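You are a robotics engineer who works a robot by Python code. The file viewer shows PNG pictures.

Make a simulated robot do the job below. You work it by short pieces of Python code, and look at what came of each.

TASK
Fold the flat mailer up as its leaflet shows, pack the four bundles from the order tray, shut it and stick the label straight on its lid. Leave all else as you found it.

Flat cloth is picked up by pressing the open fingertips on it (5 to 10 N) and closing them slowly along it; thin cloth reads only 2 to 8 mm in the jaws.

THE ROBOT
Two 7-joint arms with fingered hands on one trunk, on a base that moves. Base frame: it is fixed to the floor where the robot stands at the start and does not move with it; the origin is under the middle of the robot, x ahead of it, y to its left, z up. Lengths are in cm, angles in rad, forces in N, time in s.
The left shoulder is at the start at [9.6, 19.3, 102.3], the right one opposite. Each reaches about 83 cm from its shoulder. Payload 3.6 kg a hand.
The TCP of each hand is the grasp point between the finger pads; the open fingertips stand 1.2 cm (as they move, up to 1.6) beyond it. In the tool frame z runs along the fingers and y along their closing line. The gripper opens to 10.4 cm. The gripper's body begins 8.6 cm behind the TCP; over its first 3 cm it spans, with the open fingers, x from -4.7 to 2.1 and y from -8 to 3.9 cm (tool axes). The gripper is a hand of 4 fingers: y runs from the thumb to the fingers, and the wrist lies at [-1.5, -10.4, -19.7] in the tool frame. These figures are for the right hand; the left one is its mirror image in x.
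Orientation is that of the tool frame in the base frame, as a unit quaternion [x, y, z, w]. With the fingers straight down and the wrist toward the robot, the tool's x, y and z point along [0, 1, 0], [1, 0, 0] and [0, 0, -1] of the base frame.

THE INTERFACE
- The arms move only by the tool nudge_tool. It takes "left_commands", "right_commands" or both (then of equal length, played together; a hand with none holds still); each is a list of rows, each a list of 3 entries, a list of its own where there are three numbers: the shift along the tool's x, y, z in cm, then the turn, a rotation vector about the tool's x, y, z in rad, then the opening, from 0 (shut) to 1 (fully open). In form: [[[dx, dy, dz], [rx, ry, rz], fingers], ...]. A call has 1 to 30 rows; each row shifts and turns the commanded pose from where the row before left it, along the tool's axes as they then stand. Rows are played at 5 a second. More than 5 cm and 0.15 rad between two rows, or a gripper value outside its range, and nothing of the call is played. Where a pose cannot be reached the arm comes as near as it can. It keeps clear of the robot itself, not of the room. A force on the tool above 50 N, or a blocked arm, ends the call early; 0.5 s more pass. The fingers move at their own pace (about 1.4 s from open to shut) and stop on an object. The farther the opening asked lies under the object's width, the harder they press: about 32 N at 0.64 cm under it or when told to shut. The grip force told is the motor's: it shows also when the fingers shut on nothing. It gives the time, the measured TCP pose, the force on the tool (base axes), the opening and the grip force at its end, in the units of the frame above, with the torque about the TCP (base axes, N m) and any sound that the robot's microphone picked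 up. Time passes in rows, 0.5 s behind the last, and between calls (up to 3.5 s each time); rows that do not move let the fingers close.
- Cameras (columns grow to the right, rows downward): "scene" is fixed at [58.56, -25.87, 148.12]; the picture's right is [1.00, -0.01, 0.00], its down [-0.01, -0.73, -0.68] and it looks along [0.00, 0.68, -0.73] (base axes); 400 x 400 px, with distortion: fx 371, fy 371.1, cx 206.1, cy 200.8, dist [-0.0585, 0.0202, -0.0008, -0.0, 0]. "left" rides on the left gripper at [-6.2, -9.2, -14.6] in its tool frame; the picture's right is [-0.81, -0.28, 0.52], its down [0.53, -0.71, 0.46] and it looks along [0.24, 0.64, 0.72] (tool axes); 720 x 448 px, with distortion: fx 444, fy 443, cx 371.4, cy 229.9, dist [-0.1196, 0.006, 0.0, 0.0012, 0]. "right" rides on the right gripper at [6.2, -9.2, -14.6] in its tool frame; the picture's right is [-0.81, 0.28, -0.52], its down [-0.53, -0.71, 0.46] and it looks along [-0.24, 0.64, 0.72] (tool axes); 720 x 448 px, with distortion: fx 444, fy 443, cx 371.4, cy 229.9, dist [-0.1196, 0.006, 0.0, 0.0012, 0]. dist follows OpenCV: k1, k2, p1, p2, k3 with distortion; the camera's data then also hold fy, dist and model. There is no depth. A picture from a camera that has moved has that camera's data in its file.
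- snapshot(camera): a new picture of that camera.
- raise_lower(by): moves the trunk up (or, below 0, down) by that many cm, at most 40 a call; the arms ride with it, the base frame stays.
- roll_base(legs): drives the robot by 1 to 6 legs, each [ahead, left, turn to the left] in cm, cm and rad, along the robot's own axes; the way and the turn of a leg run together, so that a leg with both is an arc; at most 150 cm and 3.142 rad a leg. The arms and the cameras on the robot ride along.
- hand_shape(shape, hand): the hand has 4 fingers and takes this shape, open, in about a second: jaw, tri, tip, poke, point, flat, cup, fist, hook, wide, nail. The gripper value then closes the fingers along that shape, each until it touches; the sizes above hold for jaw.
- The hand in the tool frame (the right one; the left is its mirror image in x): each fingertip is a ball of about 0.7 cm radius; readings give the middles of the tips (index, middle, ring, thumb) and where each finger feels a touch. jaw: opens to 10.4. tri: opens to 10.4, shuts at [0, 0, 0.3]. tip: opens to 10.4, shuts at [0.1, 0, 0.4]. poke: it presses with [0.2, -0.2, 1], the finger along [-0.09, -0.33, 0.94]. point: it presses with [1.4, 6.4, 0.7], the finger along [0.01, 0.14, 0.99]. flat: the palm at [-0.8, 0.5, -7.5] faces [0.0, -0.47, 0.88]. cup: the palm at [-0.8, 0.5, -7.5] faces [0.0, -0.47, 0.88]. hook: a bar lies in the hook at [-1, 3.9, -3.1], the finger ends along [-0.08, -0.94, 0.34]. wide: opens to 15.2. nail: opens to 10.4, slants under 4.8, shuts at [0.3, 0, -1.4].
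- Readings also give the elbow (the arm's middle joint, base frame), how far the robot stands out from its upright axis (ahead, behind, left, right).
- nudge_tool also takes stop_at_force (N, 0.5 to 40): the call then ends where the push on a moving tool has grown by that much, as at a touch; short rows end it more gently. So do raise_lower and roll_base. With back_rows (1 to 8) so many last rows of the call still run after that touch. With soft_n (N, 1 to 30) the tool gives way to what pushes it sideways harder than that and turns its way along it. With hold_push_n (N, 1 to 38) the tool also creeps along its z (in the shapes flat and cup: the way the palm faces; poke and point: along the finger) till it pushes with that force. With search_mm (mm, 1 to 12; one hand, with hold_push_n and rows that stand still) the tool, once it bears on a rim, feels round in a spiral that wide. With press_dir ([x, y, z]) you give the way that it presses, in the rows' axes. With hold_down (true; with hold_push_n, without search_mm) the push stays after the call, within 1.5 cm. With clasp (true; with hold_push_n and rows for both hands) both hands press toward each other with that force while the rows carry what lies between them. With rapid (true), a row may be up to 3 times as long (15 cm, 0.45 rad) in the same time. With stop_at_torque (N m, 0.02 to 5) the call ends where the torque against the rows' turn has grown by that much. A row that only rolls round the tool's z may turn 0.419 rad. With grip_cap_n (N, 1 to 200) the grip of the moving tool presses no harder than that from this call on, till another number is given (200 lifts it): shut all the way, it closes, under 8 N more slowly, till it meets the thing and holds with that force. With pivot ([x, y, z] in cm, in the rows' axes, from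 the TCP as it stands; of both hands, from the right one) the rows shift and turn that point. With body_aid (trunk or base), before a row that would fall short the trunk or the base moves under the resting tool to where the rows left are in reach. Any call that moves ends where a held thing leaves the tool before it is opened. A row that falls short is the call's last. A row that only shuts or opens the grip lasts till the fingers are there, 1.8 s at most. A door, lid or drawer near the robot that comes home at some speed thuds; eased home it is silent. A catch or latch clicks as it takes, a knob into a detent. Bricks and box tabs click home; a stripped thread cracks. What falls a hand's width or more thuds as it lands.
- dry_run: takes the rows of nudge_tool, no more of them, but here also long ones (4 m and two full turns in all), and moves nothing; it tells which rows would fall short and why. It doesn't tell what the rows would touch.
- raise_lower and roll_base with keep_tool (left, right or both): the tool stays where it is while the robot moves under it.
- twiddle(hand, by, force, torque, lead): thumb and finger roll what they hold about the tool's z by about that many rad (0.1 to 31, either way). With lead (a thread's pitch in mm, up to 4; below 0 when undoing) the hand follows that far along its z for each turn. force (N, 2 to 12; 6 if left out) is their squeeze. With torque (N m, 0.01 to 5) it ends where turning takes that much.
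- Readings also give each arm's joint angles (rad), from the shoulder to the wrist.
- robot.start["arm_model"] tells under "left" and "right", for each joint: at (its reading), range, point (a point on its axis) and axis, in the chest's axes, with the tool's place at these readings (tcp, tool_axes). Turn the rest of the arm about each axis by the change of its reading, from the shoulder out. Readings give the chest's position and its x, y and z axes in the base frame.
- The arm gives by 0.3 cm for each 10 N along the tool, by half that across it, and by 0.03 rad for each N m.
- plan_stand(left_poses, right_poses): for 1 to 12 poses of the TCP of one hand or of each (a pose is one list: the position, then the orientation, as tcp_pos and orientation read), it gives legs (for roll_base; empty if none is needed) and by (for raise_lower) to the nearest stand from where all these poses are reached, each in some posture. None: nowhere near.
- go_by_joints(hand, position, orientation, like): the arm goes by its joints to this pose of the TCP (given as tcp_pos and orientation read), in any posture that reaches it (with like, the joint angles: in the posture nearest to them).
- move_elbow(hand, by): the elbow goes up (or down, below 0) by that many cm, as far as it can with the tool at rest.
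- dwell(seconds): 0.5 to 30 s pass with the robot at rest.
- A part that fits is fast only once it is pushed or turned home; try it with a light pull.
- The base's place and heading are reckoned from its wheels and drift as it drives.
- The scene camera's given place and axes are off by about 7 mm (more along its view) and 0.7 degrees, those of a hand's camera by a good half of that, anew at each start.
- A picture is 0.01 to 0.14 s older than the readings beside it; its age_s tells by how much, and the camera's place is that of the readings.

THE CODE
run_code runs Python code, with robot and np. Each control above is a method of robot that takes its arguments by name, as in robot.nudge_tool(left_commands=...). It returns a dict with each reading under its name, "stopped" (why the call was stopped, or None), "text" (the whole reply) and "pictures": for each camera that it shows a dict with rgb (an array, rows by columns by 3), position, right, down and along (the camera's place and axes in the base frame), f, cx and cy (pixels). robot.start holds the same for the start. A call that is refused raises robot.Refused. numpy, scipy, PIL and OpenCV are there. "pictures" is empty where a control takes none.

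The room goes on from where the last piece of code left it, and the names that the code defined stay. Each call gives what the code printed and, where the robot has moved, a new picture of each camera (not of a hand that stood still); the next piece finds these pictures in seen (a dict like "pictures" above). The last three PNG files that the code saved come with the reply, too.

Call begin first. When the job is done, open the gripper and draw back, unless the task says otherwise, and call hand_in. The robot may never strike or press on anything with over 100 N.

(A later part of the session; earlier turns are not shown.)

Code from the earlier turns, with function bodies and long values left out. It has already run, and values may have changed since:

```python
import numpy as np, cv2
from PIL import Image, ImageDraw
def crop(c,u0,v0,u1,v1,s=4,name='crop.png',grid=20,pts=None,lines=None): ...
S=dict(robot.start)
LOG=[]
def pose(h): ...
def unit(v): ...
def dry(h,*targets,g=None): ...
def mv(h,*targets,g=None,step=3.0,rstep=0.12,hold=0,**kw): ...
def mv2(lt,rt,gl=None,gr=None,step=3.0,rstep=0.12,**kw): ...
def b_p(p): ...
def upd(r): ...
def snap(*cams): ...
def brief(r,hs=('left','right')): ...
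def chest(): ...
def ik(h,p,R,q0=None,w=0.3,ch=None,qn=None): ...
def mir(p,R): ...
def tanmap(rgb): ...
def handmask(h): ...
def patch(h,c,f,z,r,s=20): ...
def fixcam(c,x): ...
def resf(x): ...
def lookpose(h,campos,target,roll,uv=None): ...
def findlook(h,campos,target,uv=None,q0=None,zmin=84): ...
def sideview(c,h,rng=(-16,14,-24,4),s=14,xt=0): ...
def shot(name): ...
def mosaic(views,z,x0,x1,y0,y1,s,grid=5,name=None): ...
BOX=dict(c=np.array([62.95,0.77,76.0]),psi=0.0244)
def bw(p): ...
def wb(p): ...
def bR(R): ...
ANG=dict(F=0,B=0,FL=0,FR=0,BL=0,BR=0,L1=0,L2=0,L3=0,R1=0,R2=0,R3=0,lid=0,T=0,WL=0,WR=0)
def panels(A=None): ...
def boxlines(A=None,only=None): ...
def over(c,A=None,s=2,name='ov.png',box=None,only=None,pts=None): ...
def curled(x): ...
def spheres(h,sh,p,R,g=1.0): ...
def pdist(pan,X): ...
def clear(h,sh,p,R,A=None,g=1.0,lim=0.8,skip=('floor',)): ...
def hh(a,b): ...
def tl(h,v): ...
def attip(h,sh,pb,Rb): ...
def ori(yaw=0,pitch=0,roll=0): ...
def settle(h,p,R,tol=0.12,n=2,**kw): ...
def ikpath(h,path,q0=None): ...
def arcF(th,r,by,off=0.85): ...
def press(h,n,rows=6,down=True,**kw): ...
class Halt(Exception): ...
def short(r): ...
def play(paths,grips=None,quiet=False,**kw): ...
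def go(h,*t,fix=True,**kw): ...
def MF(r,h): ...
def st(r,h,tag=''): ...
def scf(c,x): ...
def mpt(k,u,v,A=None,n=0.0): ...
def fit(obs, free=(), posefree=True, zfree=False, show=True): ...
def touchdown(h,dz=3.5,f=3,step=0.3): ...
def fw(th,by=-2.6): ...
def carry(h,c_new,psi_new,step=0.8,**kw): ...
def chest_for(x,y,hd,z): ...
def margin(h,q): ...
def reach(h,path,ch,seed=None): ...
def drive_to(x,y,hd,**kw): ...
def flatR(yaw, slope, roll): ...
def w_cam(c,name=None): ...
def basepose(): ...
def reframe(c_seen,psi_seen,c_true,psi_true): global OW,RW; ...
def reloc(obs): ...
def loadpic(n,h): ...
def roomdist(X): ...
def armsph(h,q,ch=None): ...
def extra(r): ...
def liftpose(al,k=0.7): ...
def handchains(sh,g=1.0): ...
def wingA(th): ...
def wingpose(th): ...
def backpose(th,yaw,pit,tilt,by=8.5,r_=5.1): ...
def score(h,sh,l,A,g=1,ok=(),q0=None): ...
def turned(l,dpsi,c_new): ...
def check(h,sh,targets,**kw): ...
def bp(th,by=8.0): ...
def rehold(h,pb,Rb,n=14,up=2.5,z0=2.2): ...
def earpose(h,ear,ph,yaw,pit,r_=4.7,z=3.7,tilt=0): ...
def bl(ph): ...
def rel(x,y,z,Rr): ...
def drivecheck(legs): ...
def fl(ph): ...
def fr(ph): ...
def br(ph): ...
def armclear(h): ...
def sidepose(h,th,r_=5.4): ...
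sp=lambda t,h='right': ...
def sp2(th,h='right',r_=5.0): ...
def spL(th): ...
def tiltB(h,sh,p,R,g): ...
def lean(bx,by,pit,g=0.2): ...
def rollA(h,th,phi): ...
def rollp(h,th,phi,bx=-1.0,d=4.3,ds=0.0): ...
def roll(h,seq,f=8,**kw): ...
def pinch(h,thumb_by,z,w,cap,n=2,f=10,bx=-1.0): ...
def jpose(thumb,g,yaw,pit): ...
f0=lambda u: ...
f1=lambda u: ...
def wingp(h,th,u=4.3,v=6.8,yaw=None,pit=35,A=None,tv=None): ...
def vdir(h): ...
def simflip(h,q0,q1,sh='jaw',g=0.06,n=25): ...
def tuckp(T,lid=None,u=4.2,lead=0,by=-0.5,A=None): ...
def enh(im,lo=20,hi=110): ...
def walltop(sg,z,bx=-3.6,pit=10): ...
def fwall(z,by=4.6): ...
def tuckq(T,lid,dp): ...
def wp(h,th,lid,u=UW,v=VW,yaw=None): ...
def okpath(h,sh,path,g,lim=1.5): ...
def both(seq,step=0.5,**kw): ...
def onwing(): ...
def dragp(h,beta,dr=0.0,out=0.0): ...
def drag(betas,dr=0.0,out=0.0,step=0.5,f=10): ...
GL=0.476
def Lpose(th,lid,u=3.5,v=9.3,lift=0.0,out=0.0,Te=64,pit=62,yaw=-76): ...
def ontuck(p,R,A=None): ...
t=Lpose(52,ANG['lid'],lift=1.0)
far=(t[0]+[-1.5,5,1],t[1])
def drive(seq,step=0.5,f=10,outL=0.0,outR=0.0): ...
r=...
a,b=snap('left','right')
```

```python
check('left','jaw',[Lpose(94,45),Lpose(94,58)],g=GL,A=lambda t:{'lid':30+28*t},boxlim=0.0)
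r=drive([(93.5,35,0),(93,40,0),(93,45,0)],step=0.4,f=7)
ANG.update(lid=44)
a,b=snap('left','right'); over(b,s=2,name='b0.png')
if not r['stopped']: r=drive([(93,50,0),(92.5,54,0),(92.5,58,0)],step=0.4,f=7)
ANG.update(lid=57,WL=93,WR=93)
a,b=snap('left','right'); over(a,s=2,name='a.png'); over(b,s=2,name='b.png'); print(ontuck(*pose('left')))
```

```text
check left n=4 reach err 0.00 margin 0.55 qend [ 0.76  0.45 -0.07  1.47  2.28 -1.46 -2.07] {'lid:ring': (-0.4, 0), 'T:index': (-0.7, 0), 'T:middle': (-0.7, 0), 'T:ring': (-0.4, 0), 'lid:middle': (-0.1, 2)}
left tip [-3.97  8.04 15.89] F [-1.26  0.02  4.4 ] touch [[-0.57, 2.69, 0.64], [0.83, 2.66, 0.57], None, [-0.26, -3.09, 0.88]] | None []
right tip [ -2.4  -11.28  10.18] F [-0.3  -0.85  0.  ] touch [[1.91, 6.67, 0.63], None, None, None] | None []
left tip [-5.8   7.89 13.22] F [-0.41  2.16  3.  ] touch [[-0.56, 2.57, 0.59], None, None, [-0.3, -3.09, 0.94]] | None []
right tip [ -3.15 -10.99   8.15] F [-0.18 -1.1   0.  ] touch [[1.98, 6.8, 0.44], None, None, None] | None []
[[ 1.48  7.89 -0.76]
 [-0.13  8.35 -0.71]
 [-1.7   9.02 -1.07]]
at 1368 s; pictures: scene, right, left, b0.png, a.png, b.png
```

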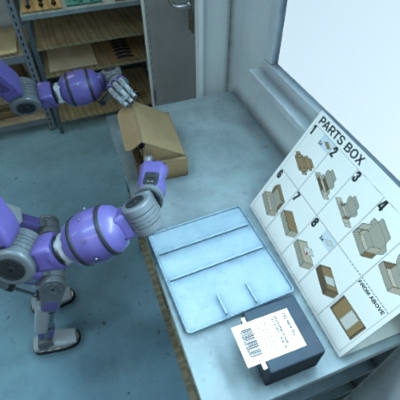

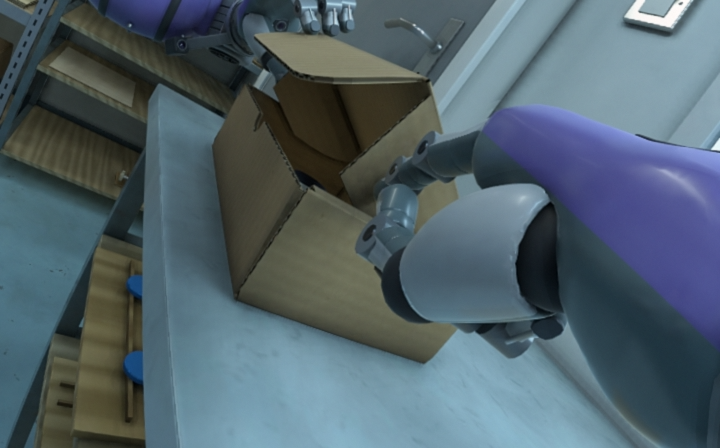

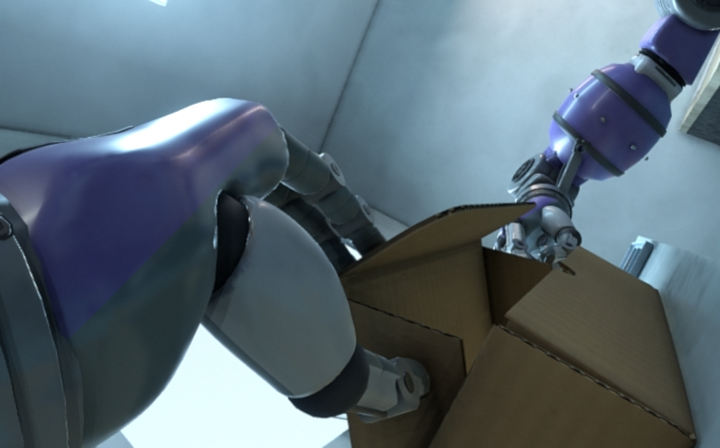

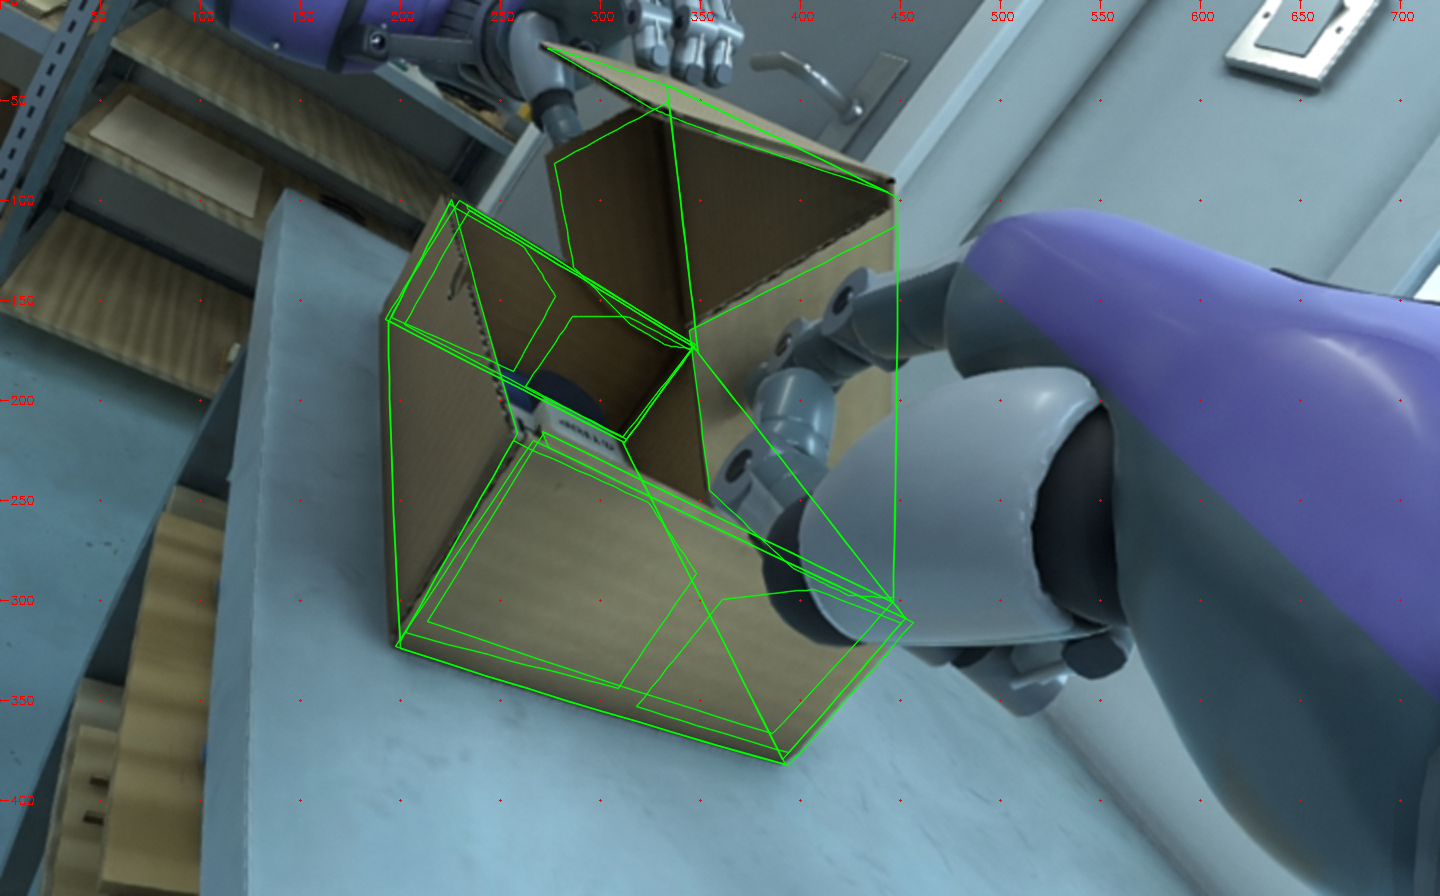

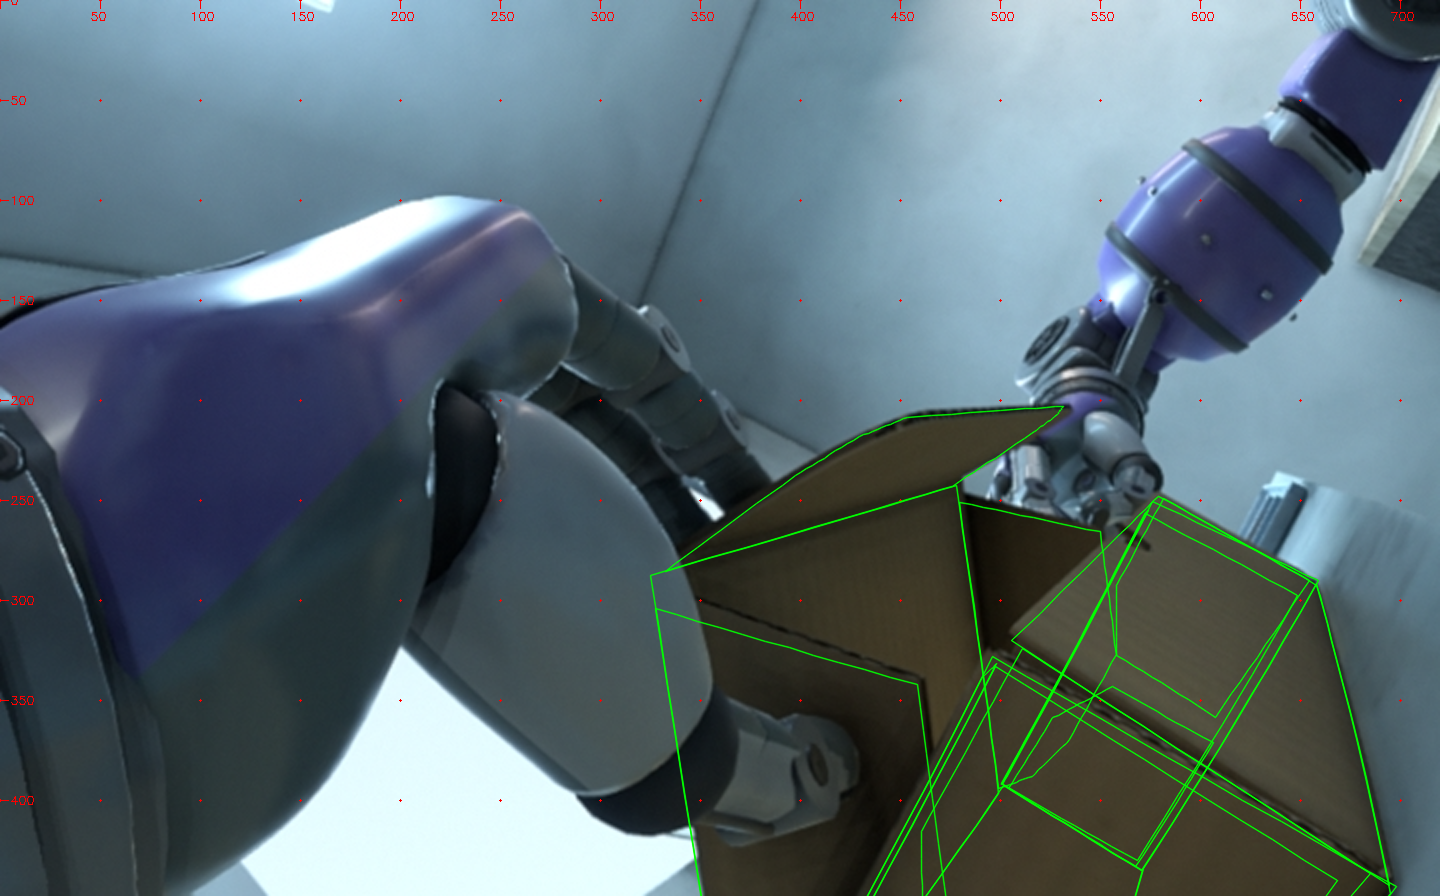

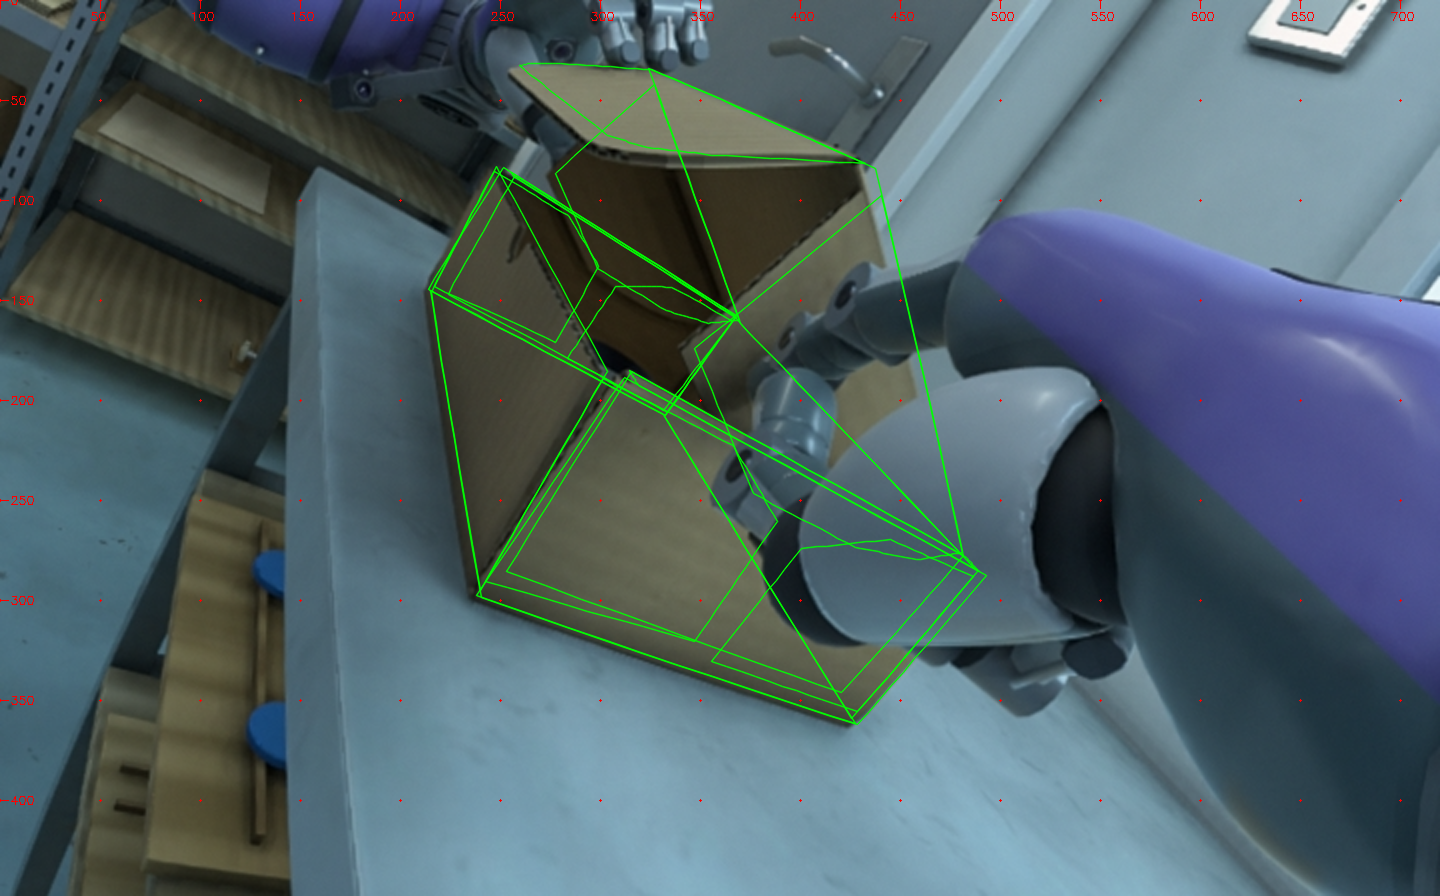

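```python
pR,RR=pose('right'); side=bR(np.eye(3))@[0,1.,0]
lp=Lpose(92.5,58)
r=mv2([(lp[0]+0.7*side,lp[1])],[(pR-0.7*side,RR)],step=0.2,quiet=True,stop_at_force=7)
for h in ('left','right'): st(r,h,h)
go('right',(pR-4*side+[-2.5,0,1],RR),step=1.5)
for l in (54,50,46):
    lp=Lpose(92.5,l); r=mv('left',(lp[0]+0.8*side,lp[1]),step=0.4,quiet=True,hold=2); st(r,'left',str(l))
ANG.update(WL=89,WR=89,lid=50)
a,b=snap('left','right'); over(a,s=2,name='a.png'); over(b,s=2,name='b.png')
```

```text
left tip [-6.13  8.44 13.23] F [-1.06 -0.9   1.8 ] touch [[-0.61, 2.71, 0.74], [0.96, 2.63, 0.7], None, None] | None []
right tip [ -3.28 -11.62   8.21] F [ 0.5  -0.39 -0.5 ] touch None | None []
  right at [ 55.02 -18.23  81.48] err [ 0.05  0.11 -0.13] F=[-1.13  0.4   0.2 ] q=[ 0.58  0.35  0.33  1.84  1.56 -1.53 -1.13]
54 tip [-5.26  8.84 14.15] F [-0.37 -0.24  0.69] touch [[-0.46, 2.52, 0.69], None, None, None] | None []
50 tip [-4.8   8.66 14.91] F [ 0.07  0.04 -0.25] touch None | None []
46 tip [-4.33  8.85 15.77] F [-0.1  -0.21  0.04] touch None | None []
at 1375 s; pictures: scene, right, left, a.png, b.png
```

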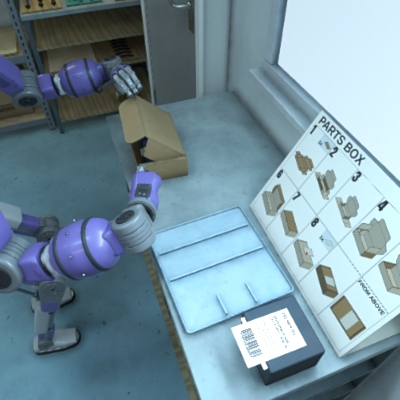

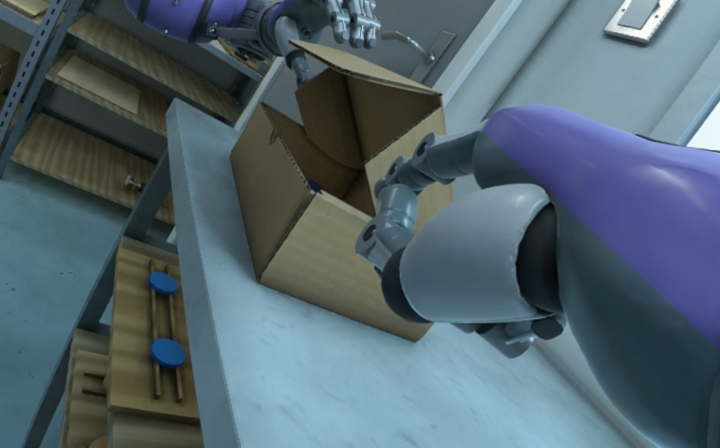

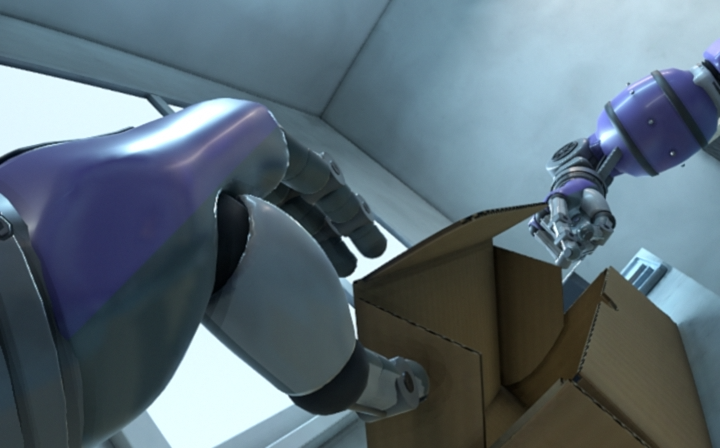

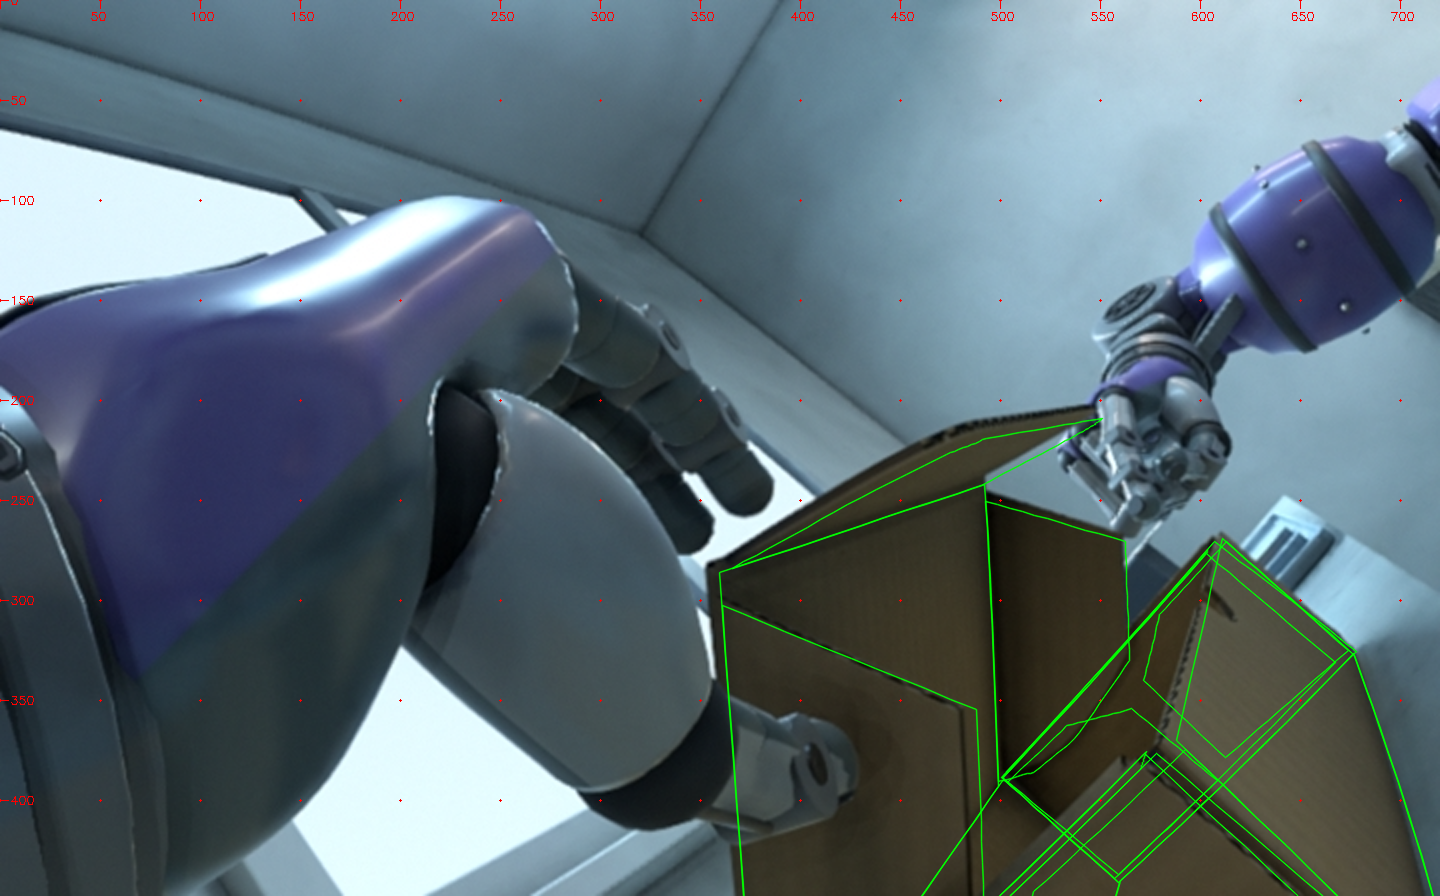

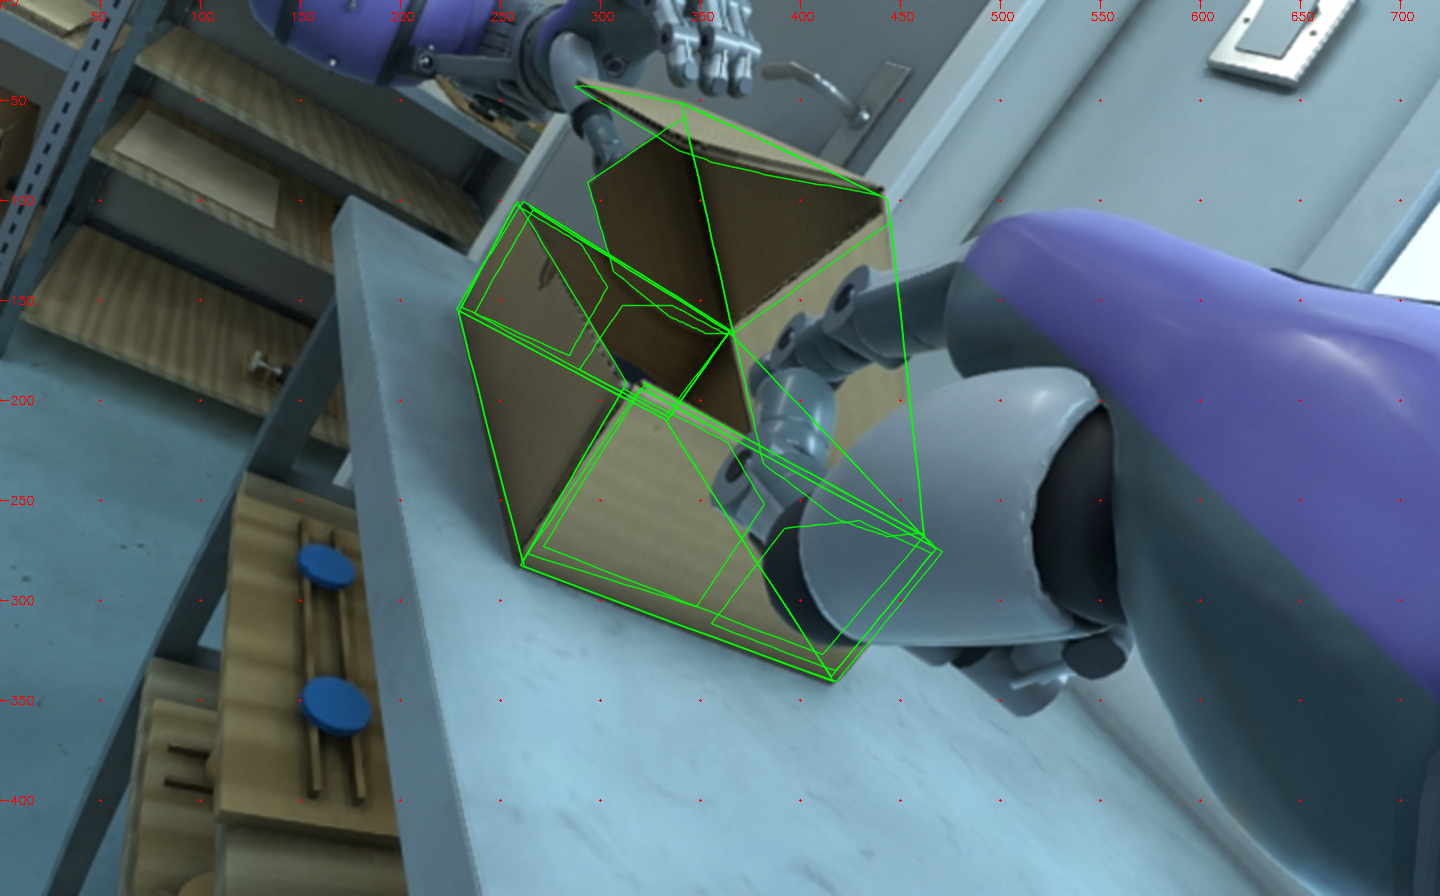

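```python
a0,b0=a,b
upd(robot.dwell(seconds=15))
a,b=snap('left','right')
A_=crop(a0,330,190,630,400,s=3,name=None,grid=20); B_=crop(a,330,190,630,400,s=3,name=None,grid=20)
Image.fromarray(np.vstack([A_,B_])).save('cmp.png'); print(S['left_touch'] if 'left_touch' in LOG[-1] else None)
```

```text
None
at 1390 s; pictures: scene, cmp.png
```

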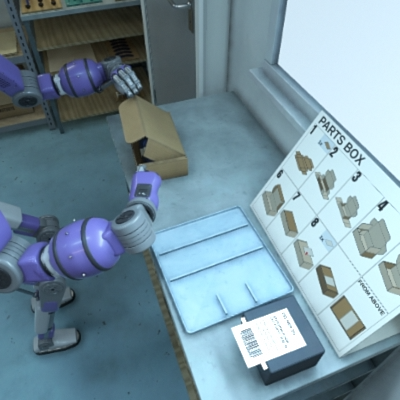

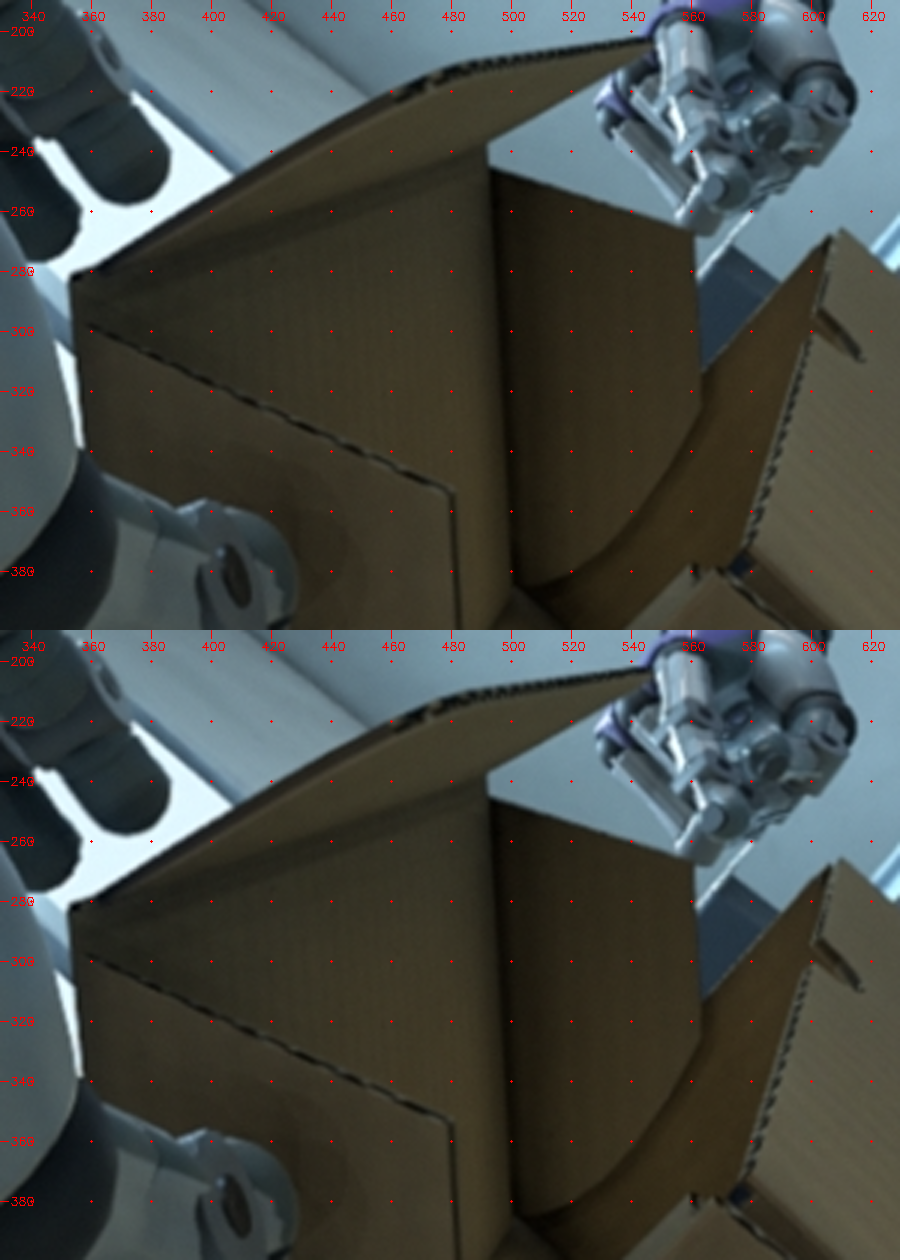

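```python
obs=[(a,('F',6.3,11),(578,377)),(a,('F',6.3,-11),(608,267)),(a,('lid',12.9,-10.2),(492,240)),(a,('lid',12.9,10.2),(355,282)),(a,('WL',5.4,10.5),(480,354)),(a,('WR',5.4,10.5),(561,267)),
     (b,('R1',0,-6.78,-0.15),(258,282)),(b,('R1',0,6.78,-0.15),(416,341)),(b,('F',6.3,11),(259,102)),(b,('lid',12.9,-10.2),(442,95)),(b,('lid',12.9,10.2),(341,51)),(b,('F',0,11,-0.15),(229,155)),
     (a,('T',5.7,5),('T',5.7,-5),(510,208)),(b,('T',5.7,5),('T',5.7,-5),(320,58))]
fit(obs,free=['lid','T','F'])
def bstop(bx,by=3.0,z=4.0,yaw=-88,pit=30):
    Rw=bR(ori(yaw,pit)); return bw([bx,by,z])-Rw@np.array([-0.6,0.9,0.4]),Rw
pL,RL=pose('left')
pathL=[(pL+[1,7,2],RL),(bw([9,17,13]),bR(ori(-85,35))),bstop(10,by=6,z=8),bstop(9)]
q=check('left','jaw',pathL[:2],g=GL); q=check('left','jaw',pathL[2:],g=0.04,start=pathL[1],q0=q)
print(clear('left','jaw',*bstop(7.6),None,0.04,1.0)); print(dry('left',*pathL))
```

```text
fit c [61.99  1.76 76.05] psi -3.34 deg {'lid': np.float64(49.3), 'T': np.float64(62.4), 'F': np.float64(88.8)} res [ 1.6  0.6  1.5  2.5 -0.8 -0.3 -0.5  4.4  2.8 -0.6  0.8  0.5 -1.8 -0.9  0.5  0.4  1.9 -0.5  0.5  1.3  0.5 -0.4 -1.2 -0.3 -1.   1.5]
check left n=8 reach err 0.00 margin 0.32 qend [ 1.64  0.46 -0.52  0.56  1.92 -1.68 -1.6 ] {'ARM/handle': (2.4, 7)}
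check left n=8 reach err 0.00 margin 0.36 qend [ 1.56  0.23 -0.62  0.54  1.81 -1.46 -1.66] {}
{'B:index': -0.0, 'B:thumb': 0.1, 'lid:index': -0.0, 'lid:thumb': 0.1, 'WL:thumb': 0.8}
every row is in reach
left fingertips at the last pose, as now bent (base frame): [[52.5, 64.8, 81.3], [54.1, 65.4, 81.3], [55.6, 66.0, 81.7], [51.3, 70.4, 78.1]]
at 1390 s; pictures: scene
```

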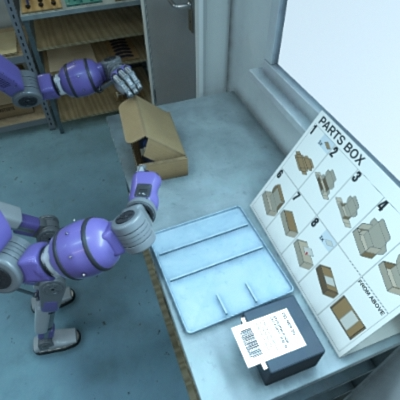

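```python
GJ=0.48; WJ=1.5+10.4*GJ
def Jpose(beta,T,uT=3.7,nT=1.05,nL=1.05,by=0.0,w=None,back=0.0):
    w=WJ if w is None else w
    P=panels({**ANG,'lid':beta-(ANG['B']-90),'T':T}); o,U,V,N,_=P['T']; th=o+uT*U-nT*N+by*V
    o,U,V,N,_=P['lid']; d=th-o; du=np.sqrt(w*w-(d@N+nL)**2); r=d@U-du; fi=o+r*U-nL*N+by*V
    y=unit(fi-th); pit=np.degrees(np.arctan2(y[2],y[0])); Rw=bR(ori(0,pit))
    return (bw(th)-Rw@np.array([0,-(0.05+w/2),0.33+back]),Rw),pit,r
q=np.array([1.5,.3,-1.3,2.0,.3,-1.8,1.3])
for be,T in ((49.3,63),(52,78),(55,92),(58,104),(63,104),(69,104)):
    t,pit,r_=Jpose(be,T); q,ep,er=ik('right',*t,q,w=0.05)
    print(be,T,'pit %.0f r %.1f'%(pit,r_),t[0],q,round(ep,2),round(margin('right',q),2),clear('right','jaw',*t,{'lid':be,'T':T},GJ,0.5),hh(('right','jaw',*t,GJ),('left','jaw',*bstop(7.7),0.04)))
pathL=[(pL+[0,6,2],RL),(bw([5,15,17]),bR(ori(-72,35))),(bw([10,8,11]),bR(ori(-80,32))),bstop(9,yaw=-85)]
q=check('left','jaw',pathL[:2],g=GL); q=check('left','jaw',pathL[2:],g=0.04,start=pathL[1],q0=q)
print(clear('left','jaw',*bstop(7.7,yaw=-85),None,0.04,1.0)); print(dry('left',*pathL))
```

```text
49.3 63 pit -4 r 10.3 [58.37  1.97 90.42] [ 1.64  0.29 -1.12  2.02  0.62 -1.97  1.35] 0.0 0.04 {'lid:index': 0.2, 'lid:middle': 0.2, 'lid:ring': 0.2, 'T:thumb': 0.2} (7.7, 'index', 'index')
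52 78 pit 5 r 10.0 [58.24  1.98 89.35] [ 1.62  0.32 -1.23  2.12  0.43 -1.94  1.41] 0.0 0.07 {'lid:index': 0.2, 'lid:middle': 0.2, 'lid:ring': 0.2, 'T:thumb': 0.2} (7.7, 'index', 'index')
55 92 pit 12 r 9.4 [58.34  1.97 88.25] [ 1.6   0.34 -1.33  2.16  0.27 -1.92  1.46] 0.0 0.09 {'lid:index': 0.2, 'lid:middle': 0.2, 'lid:ring': 0.2, 'T:thumb': 0.2} (7.5, 'index', 'index')
58 104 pit 17 r 8.8 [58.64  1.95 87.27] [ 1.58  0.35 -1.4   2.17  0.15 -1.89  1.49] 0.0 0.12 {'lid:index': 0.2, 'lid:middle': 0.2, 'lid:ring': 0.2, 'T:thumb': 0.2} (7.2, 'index', 'index')
63 104 pit 22 r 8.8 [58.25  1.98 86.37] [ 1.57  0.35 -1.49  2.19  0.02 -1.89  1.53] 0.0 0.12 {'lid:index': 0.2, 'lid:middle': 0.2, 'lid:ring': 0.2, 'T:thumb': 0.2} (7.6, 'index', 'index')
69 104 pit 28 r 8.8 [57.88  2.   85.26] [ 1.55  0.35 -1.59  2.19 -0.15 -1.89  1.58] 0.0 0.12 {'F:thumb': 0.4, 'lid:index': 0.2, 'lid:middle': 0.2, 'lid:ring': 0.2, 'T:thumb': 0.2} (7.9, 'index', 'index')
check left n=8 reach err 0.00 margin 0.48 qend [ 1.29  0.71 -0.4   1.39  1.96 -1.28 -1.11] {}
check left n=9 reach err 0.00 margin 0.62 qend [ 1.49  0.28 -0.62  0.69  1.82 -1.38 -1.57] {}
{'B:index': 0.1, 'B:thumb': -0.1, 'L2:thumb': 0.9, 'L3:thumb': 0.9, 'lid:index': 0.1, 'lid:thumb': -0.1, 'WL:thumb': 0.7}
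every row is in reach
left fingertips at the last pose, as now bent (base frame): [[52.6, 64.9, 81.2], [54.2, 65.5, 81.3], [55.6, 66.2, 81.6], [51.1, 70.4, 78.1]]
at 1390 s; pictures: scene
```

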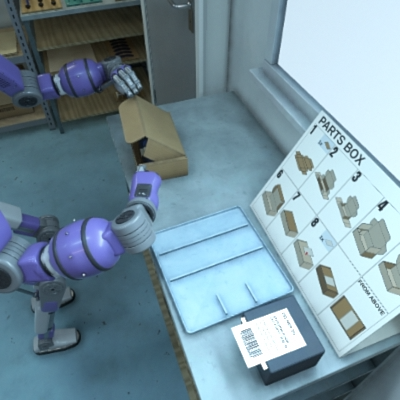

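```python
x0,y0,h0=basepose(); zc=chest()[0][2]; print(x0,y0,h0,zc,S['stands out'])
JP=[Jpose(be,T)[0] for be,T in ((49.3,63),(52,78),(55,92),(58,104),(63,104),(69,104))]+[(bw([1.2,0,6.6]),bR(ori(0,20)))]
for dx,dy,dh,dz in ((0,0,0,0),(0,0,-12,0),(0,-4,-12,0),(0,0,-18,0),(0,0,-15,4),(1,3,-18,3),(0,5,-20,2)):
    ch=chest_for(x0+dx,y0+dy,h0+dh,zc+dz)
    w,m,qs=reach('right',JP,ch,np.array([1.5,.4,-1.1,1.9,.5,-1.6,1.1]))
    w2,m2,qs2=reach('left',[bstop(7.7,yaw=-85)],ch,np.array([1.4,.4,-.5,.9,1.9,-1.4,-1.5]))
    print((dx,dy,dh,dz),'R',w,m,qs[0],qs[-2],'L',w2,m2,qs2[0])
```

```text
10.578852629206967 0.24178147557200447 0.25245237298724277 113.18999999999998 [51.6, 27.2, 42.3, 44.6]
(0, 0, 0, 0) R 0.0 0.04 [ 1.63  0.29 -1.11  2.02  0.62 -1.97  1.34] [ 1.54  0.36 -1.59  2.19 -0.15 -1.89  1.57] L 0.0 0.64 [ 1.43  0.31 -0.6   0.83  1.8  -1.37 -1.51]
(0, 0, -12, 0) R 0.0 0.11 [ 1.65  0.04 -1.17  1.84  0.57 -1.89  1.22] [ 1.54  0.15 -1.6   2.04 -0.14 -1.76  1.5 ] L 0.0 0.7 [ 1.2   0.61 -0.44  1.12  1.88 -1.31 -1.41]
(0, -4, -12, 0) R 0.0 0.13 [ 1.69 -0.07 -1.22  1.73  0.57 -1.87  1.28] [ 1.61  0.02 -1.67  1.94 -0.08 -1.79  1.58] L 0.0 0.63 [ 1.2   0.66 -0.41  1.07  1.92 -1.37 -1.47]
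(0, 0, -18, 0) R 0.0 0.16 [ 1.67 -0.08 -1.2   1.74  0.57 -1.84  1.18] [ 1.55  0.05 -1.63  1.97 -0.13 -1.7   1.47] L 0.0 0.73 [ 1.06  0.73 -0.34  1.22  1.93 -1.27 -1.4 ]
(0, 0, -15, 4) R 0.0 0.24 [ 1.53  0.   -1.23  1.74  0.5  -1.77  1.18] [ 1.4   0.12 -1.62  1.91 -0.23 -1.61  1.49] L 0.0 0.7 [ 1.13  0.6  -0.43  0.97  1.9  -1.3  -1.55]
(1, 3, -18, 3) R 0.0 0.22 [ 1.56  0.04 -1.21  1.81  0.53 -1.79  1.15] [ 1.41  0.17 -1.61  2.   -0.22 -1.6   1.44] L 0.0 0.79 [ 1.03  0.65 -0.39  1.17  1.89 -1.22 -1.44]
(0, 5, -20, 2) R 0.0 0.24 [ 1.6   0.04 -1.19  1.79  0.56 -1.77  1.1 ] [ 1.43  0.19 -1.56  2.01 -0.2  -1.55  1.39] L 0.0 0.82 [ 1.04  0.67 -0.37  1.2   1.88 -1.19 -1.39]
at 1390 s; pictures: none, as the robot has not moved
```

```python
pL,RL=pose('left'); pR,RR=pose('right')
tL=(bw([-1,24,17]),bR(ori(-75,35))); tR=(bw([-3,-25,15]),bR(ori(72,32)))
check('left','jaw',[(pL+[0,6,1],RL),tL],g=GL); check('right','point',[tR])
go('left',(pL+[0,6,1],RL),tL); go('right',tR)
r=upd(robot.roll_base(legs=[[0,0,float(np.radians(-15))]],keep_tool='both')); brief(r)
r=upd(robot.raise_lower(by=4,keep_tool='both')); brief(r)
print(basepose(),chest()[0],S['left_joint angles'],S['right_joint angles'])
a,b,s=snap('left','right','scene'); over(a,s=2,name='a.png'); over(b,s=2,name='b.png')
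```

```text
check left n=8 reach err 0.00 margin 0.48 qend [ 1.14  0.89 -0.26  1.38  2.13 -1.47 -1.24] {}
check right n=5 reach err 0.00 margin 0.35 qend [ 0.81  0.52  0.34  1.81  1.65 -1.65 -0.92] {}
  left at [62.32 25.64 93.05] err [-0.07 -0.14 -0.  ] F=[-0.42 -0.28  0.1 ] q=[ 1.14  0.89 -0.26  1.38  2.13 -1.46 -1.24]
  right at [ 57.49 -22.95  91.13] err [-0.05  0.08  0.08] F=[-0.13 -0.06  0.2 ] q=[ 0.81  0.53  0.33  1.82  1.66 -1.64 -0.91]
t=1398.6 stop=None
  left p=[62.41 25.61 92.99] F=[-0.85  0.3  -0.1 ] T=[-0.01 -0.01  0.  ] w=5.02 gf=0.0
  right p=[ 57.55 -22.87  90.96] F=[-0.16 -0.16  0.5 ] T=[ 0.01  0.02 -0.01] w=0.00 gf=0.0
  ! stops so far: 1
t=1399.9 stop=None
  left p=[62.42 25.58 92.96] F=[ 0.96  0.93 -0.4 ] T=[ 0.01 -0.01  0.  ] w=5.02 gf=0.0
  right p=[ 57.54 -22.92  90.94] F=[-0.06  0.13  0.1 ] T=[-0.02 -0.02 -0.02] w=0.00 gf=0.0
  ! stops so far: 1
(np.float64(10.037235528424338), np.float64(0.5703403228730934), np.float64(-14.816337638953408)) [ 15.74  -1.14 116.69] [0.424, 1.091, 0.264, 1.445, 2.306, -1.391, -1.41] [1.009, 0.344, -0.038, 1.559, 1.539, -1.611, -1.072]
at 1400 s; pictures: scene, right, left, a.png, b.png
```

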